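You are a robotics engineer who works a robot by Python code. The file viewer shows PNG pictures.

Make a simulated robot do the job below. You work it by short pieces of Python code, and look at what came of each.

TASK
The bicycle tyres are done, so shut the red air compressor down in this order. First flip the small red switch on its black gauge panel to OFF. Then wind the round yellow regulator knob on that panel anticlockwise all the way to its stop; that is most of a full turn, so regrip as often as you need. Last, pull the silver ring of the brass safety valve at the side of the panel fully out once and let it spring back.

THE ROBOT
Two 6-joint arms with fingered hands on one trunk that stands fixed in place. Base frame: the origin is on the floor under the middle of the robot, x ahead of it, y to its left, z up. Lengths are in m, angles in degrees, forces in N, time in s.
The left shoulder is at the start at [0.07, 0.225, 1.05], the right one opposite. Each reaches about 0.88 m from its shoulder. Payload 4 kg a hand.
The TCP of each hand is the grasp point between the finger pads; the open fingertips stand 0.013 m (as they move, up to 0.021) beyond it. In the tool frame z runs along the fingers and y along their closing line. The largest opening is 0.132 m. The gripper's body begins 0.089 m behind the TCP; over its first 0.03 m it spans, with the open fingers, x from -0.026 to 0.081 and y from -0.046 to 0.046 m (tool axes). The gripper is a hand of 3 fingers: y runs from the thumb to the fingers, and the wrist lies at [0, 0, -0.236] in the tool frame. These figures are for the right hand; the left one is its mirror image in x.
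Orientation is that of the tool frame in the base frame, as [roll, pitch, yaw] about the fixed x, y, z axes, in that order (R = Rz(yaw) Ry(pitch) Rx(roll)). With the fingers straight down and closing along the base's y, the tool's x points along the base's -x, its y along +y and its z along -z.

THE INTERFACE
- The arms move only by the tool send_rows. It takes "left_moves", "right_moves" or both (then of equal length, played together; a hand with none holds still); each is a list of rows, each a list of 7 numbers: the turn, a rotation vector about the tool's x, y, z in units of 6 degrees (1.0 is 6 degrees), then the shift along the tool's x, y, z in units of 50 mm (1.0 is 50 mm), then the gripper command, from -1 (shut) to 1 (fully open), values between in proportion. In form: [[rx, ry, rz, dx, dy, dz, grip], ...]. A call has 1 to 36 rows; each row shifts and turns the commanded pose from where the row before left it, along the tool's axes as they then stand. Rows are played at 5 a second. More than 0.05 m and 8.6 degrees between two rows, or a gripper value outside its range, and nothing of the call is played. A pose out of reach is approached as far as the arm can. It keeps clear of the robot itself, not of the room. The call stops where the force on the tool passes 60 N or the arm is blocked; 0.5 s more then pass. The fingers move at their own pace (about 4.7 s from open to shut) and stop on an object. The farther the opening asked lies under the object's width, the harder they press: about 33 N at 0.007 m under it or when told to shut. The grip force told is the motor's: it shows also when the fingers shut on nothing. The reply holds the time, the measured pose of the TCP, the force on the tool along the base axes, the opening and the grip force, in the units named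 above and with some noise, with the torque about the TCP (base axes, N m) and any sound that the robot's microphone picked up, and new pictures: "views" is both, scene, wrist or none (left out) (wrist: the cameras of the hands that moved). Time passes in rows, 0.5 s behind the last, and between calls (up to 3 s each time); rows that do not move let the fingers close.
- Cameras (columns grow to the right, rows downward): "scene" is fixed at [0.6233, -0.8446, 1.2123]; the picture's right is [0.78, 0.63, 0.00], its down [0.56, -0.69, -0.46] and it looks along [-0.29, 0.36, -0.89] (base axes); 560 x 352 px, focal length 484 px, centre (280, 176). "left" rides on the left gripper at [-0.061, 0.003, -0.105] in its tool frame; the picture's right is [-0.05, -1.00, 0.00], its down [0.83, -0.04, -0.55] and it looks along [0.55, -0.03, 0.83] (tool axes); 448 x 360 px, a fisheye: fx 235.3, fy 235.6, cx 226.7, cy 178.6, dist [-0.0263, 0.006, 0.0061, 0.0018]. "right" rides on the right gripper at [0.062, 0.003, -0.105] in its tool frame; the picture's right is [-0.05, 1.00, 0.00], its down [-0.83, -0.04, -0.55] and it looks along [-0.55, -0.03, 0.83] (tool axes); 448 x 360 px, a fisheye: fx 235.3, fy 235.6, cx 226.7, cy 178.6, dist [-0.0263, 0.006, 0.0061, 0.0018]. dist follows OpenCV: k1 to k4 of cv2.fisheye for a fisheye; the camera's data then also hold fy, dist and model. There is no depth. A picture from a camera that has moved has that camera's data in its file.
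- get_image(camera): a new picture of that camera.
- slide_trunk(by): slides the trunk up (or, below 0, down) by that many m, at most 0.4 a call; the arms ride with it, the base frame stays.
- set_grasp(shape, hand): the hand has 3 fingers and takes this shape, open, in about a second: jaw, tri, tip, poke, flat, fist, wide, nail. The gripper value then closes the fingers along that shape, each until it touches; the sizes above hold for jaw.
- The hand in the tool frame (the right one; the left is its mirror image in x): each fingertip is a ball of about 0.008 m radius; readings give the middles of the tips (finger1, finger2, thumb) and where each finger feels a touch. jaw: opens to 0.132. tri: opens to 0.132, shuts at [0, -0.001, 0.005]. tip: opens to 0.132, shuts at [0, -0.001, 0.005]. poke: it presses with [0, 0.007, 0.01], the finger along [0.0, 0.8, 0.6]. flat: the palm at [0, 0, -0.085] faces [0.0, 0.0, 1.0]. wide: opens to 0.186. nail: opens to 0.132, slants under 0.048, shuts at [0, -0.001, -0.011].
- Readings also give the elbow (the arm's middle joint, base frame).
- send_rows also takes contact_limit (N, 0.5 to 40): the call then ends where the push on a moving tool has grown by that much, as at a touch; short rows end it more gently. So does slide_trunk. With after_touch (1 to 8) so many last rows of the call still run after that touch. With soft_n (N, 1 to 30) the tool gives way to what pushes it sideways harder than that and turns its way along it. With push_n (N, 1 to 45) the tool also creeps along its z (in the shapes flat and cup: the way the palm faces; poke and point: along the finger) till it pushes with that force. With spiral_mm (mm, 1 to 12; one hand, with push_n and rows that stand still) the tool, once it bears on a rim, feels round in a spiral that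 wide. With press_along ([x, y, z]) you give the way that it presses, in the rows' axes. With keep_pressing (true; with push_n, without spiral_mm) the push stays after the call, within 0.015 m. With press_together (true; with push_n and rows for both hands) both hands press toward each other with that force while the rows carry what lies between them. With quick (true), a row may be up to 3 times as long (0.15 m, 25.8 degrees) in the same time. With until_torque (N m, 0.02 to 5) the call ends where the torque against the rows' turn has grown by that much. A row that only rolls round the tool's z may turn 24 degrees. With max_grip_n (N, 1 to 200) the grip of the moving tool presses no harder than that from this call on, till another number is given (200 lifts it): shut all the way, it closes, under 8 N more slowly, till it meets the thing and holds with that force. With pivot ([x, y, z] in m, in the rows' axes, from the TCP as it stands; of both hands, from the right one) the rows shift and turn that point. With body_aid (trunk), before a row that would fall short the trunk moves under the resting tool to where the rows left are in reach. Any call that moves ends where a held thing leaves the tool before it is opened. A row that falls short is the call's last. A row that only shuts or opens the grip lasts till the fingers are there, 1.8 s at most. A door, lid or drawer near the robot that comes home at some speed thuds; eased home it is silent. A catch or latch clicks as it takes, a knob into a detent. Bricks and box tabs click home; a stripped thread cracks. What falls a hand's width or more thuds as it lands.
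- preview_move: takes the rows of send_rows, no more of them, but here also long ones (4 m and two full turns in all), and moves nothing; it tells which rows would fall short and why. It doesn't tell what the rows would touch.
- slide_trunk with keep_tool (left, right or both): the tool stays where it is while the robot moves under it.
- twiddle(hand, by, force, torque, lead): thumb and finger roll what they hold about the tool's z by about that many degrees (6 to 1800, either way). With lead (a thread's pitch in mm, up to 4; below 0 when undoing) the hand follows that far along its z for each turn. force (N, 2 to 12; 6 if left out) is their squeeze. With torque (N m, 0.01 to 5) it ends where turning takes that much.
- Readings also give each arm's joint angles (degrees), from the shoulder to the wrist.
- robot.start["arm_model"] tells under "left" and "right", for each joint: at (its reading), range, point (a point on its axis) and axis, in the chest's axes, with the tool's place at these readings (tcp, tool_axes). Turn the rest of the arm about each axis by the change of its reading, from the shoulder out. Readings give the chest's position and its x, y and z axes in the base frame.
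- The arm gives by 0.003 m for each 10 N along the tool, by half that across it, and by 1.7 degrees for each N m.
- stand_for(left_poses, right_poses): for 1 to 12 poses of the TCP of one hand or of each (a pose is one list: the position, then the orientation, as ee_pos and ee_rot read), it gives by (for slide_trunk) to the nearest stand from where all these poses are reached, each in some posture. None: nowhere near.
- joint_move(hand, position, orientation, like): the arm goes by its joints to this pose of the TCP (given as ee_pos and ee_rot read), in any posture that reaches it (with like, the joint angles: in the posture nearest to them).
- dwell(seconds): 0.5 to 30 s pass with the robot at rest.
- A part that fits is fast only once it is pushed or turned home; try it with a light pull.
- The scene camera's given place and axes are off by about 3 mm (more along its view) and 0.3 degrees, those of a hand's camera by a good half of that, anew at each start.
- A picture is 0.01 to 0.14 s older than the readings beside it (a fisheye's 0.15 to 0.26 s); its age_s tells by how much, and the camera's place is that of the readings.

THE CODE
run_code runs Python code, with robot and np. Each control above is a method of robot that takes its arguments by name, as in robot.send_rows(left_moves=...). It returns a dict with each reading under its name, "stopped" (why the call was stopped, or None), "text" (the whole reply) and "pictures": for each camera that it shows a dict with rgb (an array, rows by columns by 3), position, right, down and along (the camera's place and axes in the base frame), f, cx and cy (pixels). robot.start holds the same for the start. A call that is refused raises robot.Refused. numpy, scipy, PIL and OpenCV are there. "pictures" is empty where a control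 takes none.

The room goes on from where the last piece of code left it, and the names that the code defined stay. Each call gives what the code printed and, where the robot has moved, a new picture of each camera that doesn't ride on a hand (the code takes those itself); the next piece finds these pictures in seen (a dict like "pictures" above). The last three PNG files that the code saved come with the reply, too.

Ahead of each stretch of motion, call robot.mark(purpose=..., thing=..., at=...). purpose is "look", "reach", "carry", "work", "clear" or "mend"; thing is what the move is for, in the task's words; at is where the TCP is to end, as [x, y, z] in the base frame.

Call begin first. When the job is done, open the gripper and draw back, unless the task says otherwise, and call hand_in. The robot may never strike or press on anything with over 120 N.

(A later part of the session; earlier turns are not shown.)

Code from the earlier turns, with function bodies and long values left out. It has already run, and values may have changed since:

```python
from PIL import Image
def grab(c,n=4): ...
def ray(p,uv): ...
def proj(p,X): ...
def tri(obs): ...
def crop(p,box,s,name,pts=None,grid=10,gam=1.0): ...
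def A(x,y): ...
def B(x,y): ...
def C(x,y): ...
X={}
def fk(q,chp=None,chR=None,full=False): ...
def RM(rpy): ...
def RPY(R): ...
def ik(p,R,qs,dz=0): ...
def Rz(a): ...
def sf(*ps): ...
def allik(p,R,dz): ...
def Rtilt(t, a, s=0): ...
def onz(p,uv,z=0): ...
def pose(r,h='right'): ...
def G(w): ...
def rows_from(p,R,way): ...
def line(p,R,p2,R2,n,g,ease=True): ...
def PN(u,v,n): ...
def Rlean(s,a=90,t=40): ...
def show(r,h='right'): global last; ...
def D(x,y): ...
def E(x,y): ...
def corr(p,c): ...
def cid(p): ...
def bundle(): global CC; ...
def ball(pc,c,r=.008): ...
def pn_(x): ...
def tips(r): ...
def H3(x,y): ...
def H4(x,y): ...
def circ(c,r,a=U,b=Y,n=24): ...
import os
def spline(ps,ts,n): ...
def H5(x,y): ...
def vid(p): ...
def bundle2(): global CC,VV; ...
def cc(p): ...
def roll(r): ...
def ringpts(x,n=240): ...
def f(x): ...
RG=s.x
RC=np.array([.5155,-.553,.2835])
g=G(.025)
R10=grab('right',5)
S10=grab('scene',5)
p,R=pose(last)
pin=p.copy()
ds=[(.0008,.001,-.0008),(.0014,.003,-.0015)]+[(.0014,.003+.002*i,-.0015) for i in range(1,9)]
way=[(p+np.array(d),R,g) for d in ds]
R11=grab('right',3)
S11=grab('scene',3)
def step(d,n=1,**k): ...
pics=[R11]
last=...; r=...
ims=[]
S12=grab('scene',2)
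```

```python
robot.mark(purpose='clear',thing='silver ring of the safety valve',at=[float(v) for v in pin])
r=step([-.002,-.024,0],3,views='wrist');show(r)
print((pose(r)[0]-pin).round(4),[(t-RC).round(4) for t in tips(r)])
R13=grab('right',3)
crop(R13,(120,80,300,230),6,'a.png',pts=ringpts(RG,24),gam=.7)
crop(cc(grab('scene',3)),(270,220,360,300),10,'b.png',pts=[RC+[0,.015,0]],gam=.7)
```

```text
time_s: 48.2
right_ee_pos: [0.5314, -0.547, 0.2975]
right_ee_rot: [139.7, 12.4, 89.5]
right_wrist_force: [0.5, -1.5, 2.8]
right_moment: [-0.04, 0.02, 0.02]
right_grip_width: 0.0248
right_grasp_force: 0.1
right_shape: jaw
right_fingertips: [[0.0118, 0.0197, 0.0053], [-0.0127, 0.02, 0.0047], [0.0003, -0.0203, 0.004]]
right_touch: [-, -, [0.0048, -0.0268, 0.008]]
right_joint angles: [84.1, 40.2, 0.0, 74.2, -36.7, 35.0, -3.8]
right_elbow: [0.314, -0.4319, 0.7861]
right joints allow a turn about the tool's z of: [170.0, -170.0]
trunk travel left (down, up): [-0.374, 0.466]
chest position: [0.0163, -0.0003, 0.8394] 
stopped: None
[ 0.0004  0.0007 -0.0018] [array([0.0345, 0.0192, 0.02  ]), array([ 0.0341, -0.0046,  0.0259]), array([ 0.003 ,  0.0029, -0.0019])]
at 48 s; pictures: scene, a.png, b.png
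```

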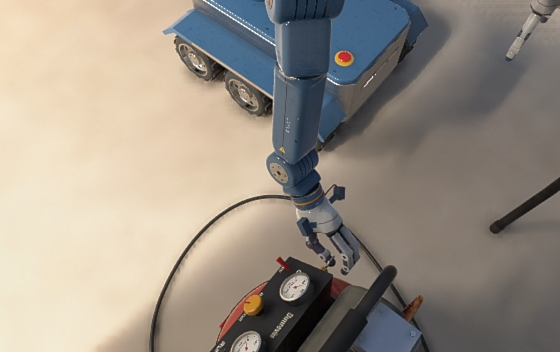

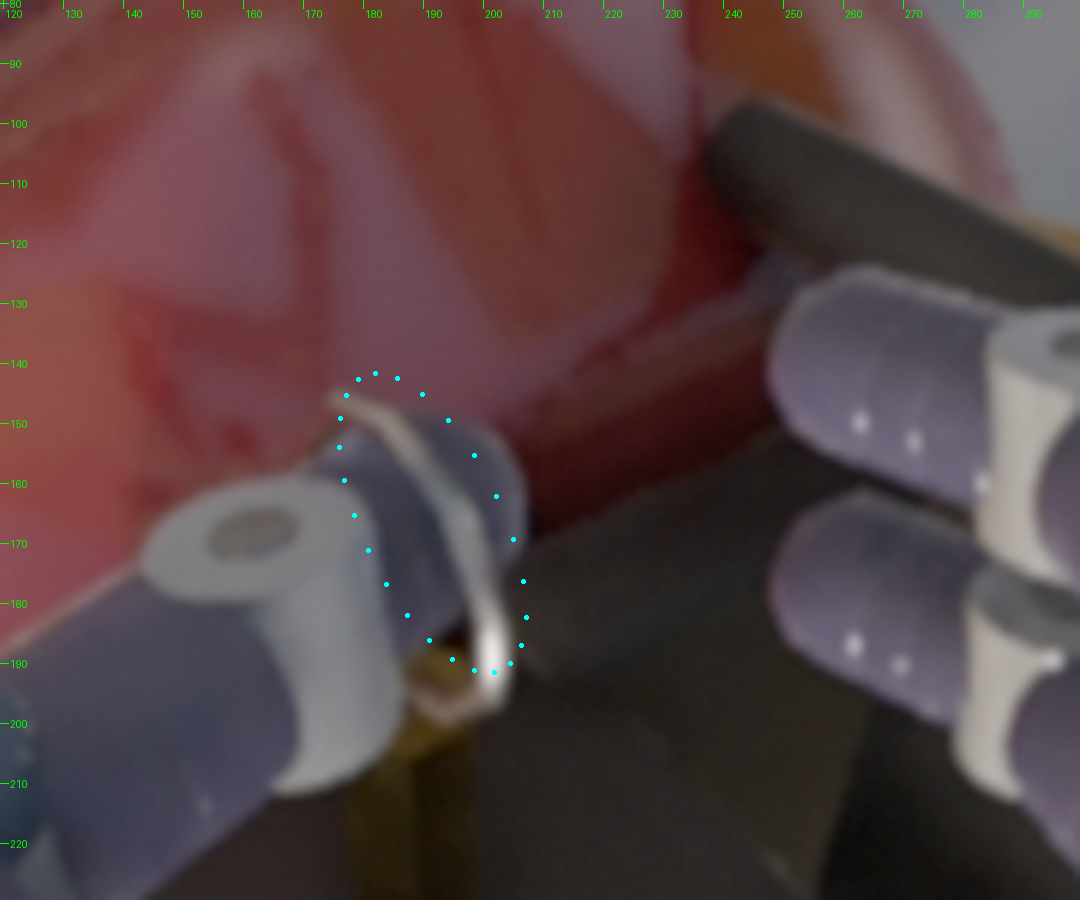

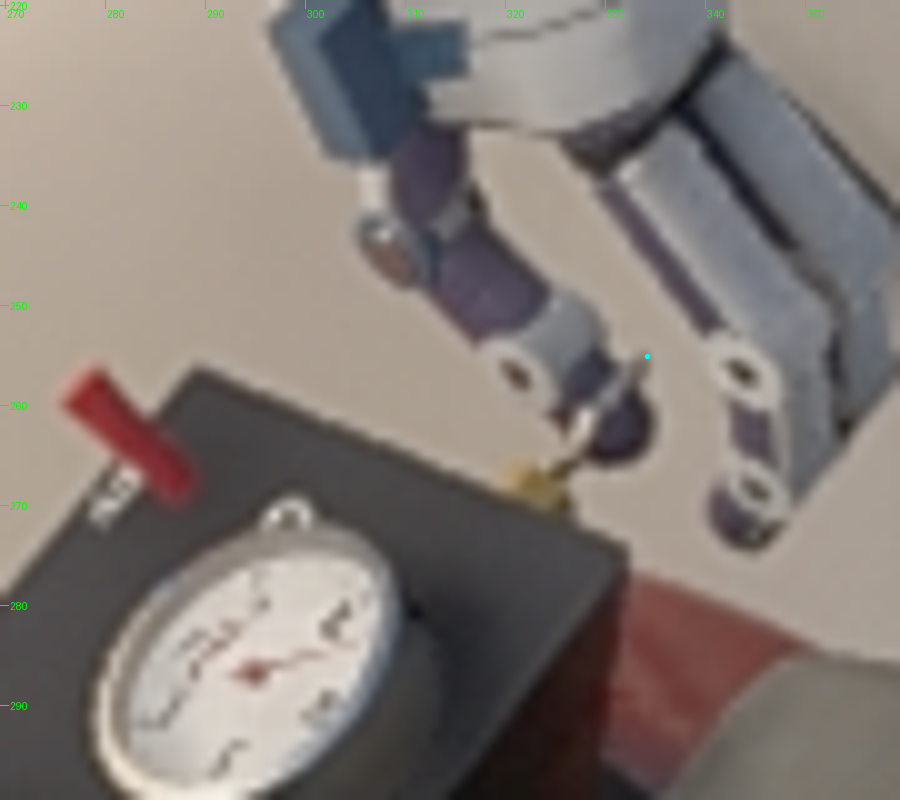

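```python
p,R=pose(last)
pe=np.array([.47,-.47,.345])
cs=spline([p,p+[-.007,-.0015,.004],p+[-.022,-.002,.010],p+[-.036,.012,.024],pe],[0,2,4,7,18],18)
way=[(c,R,g if i<4 else 1.) for i,c in enumerate(cs)]
rows=rows_from(p,R,way)+[[0,0,0,0,0,0,1.]]
t=robot.preview_move(right_moves=rows)['text'];print(t);assert 'every row is in reach' in t
robot.mark(purpose='clear',thing='silver ring of the safety valve',at=[float(v) for v in pe])
r=robot.send_rows(right_moves=rows);show(r)
R14=grab('right',4);S14=grab('scene',6)
Image.fromarray((255*(R14['rgb']/255.)**.75).astype(np.uint8)).resize((1344,1080),Image.BICUBIC).save('a.png')
crop(cc(S14),(205,240,350,352),8,'b.png',pts=[RC+[0,.015,0],X['corner_lo'],X['corner_hi']],gam=.7)
```

```text
every row is in reach
right fingertips at the last pose, as now bent (base frame): [[0.488, -0.458, 0.352], [0.488, -0.481, 0.357], [0.456, -0.475, 0.33]]
time_s: 53.0
right_ee_pos: [0.4688, -0.4714, 0.3442]
right_ee_rot: [139.9, 12.2, 89.5]
right_wrist_force: [-0.2, -0.3, -0.5]
right_moment: [0.0, -0.01, 0.01]
right_grip_width: 0.1312
right_grasp_force: 0.1
right_shape: jaw
right_fingertips: [[0.0116, 0.0734, 0.0054], [-0.0123, 0.0745, 0.0059], [0.0, -0.0751, 0.0041]]
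right_joint angles: [98.8, 47.8, 0.0, 103.5, -23.2, 46.3, -31.5]
right_elbow: [0.2896, -0.4623, 0.8468]
right joints allow a turn about the tool's z of: [200.0, -140.0]
trunk travel left (down, up): [-0.374, 0.466]
chest position: [0.0165, -0.0004, 0.8394] 
stopped: None
at 53 s; pictures: scene, a.png, b.png
```

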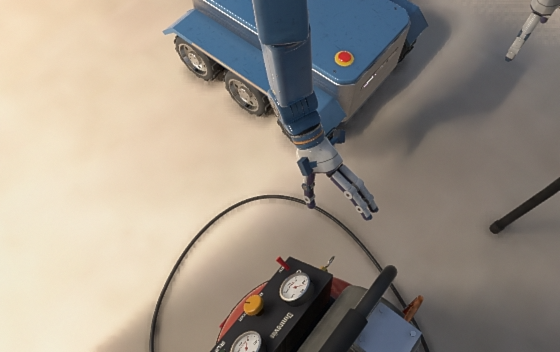

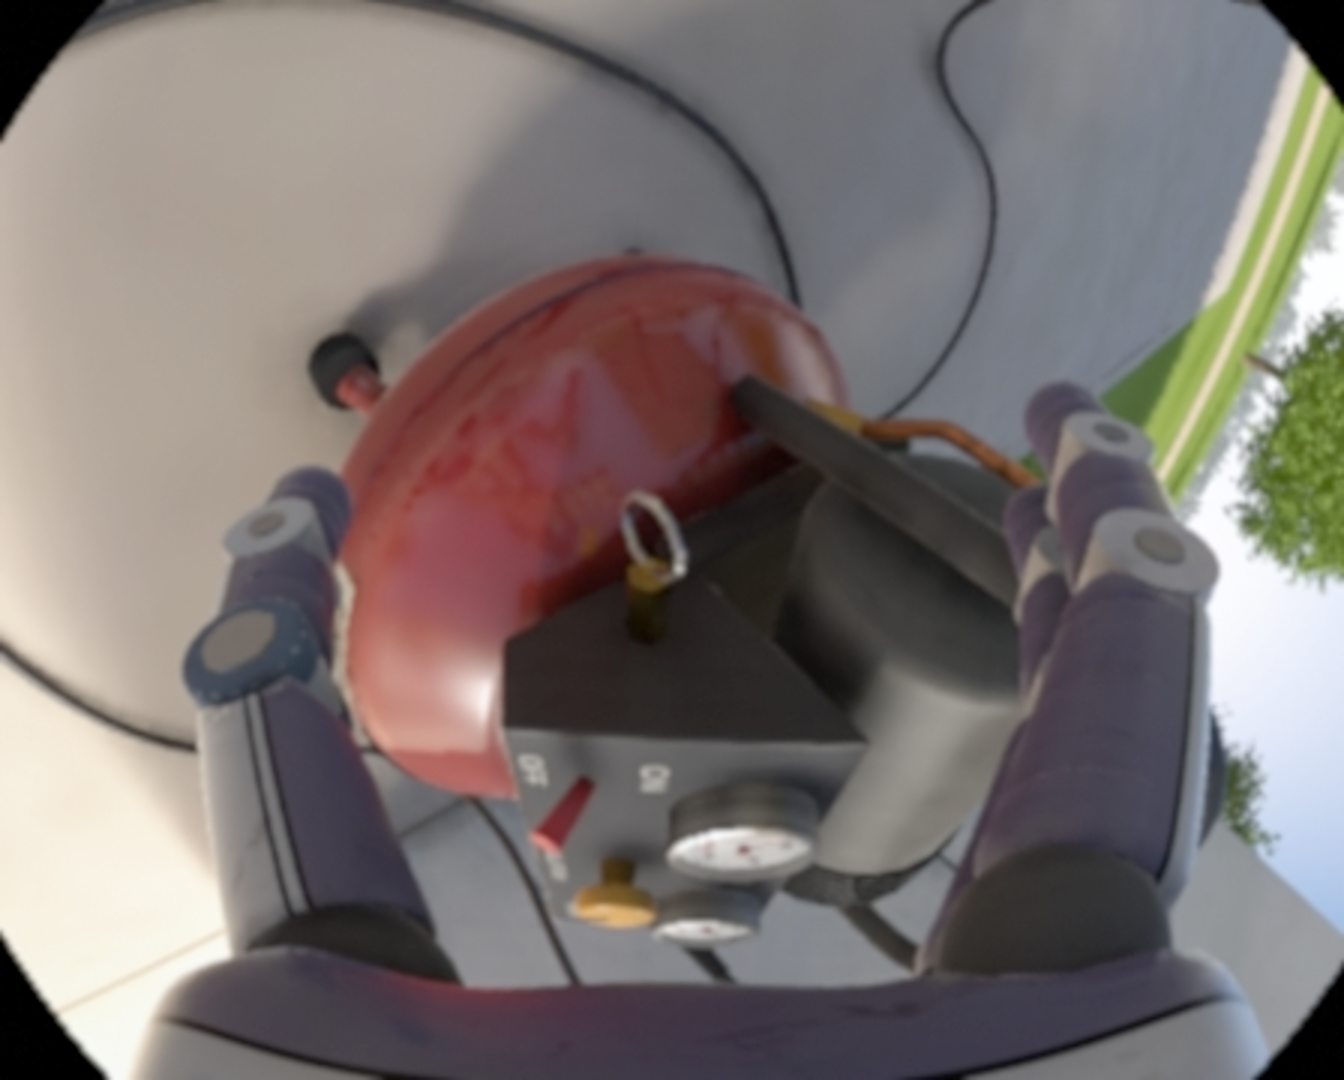

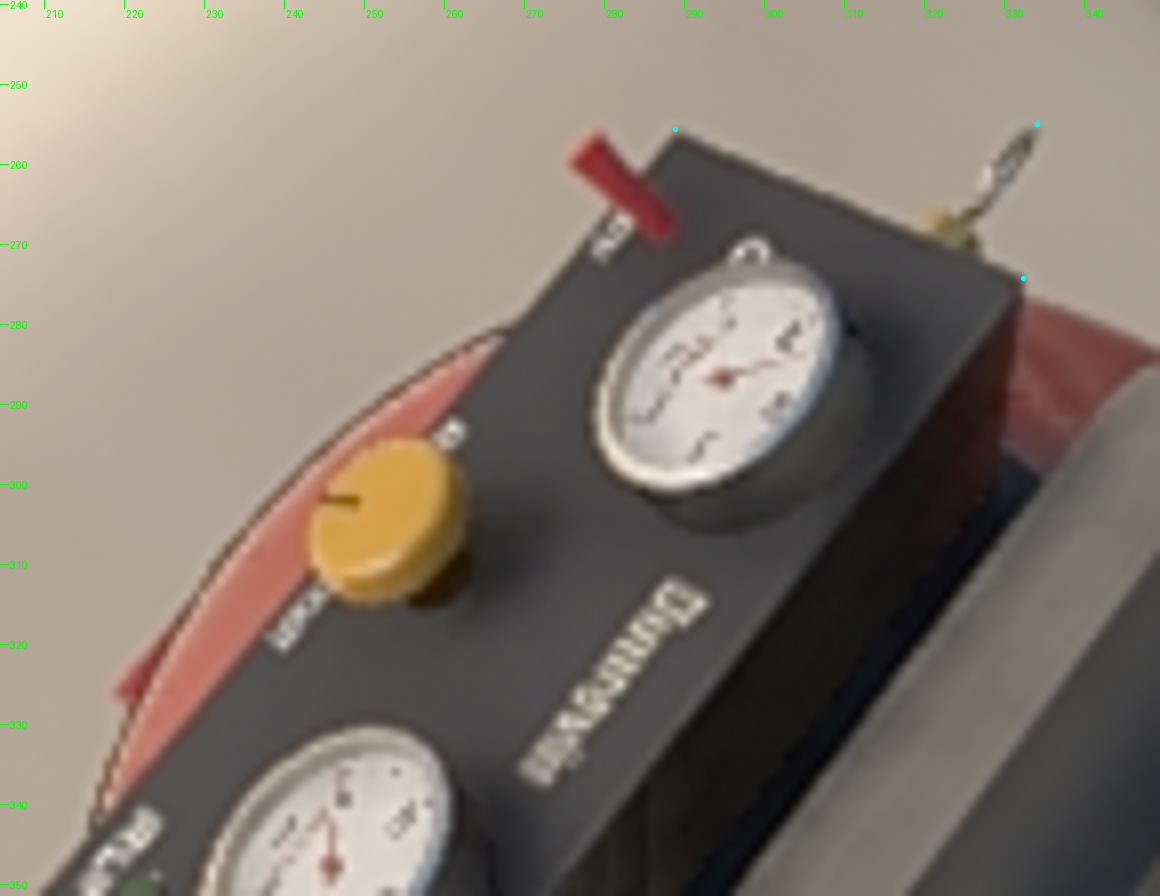

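Request:
hand_in()

```text
Handed in.
```

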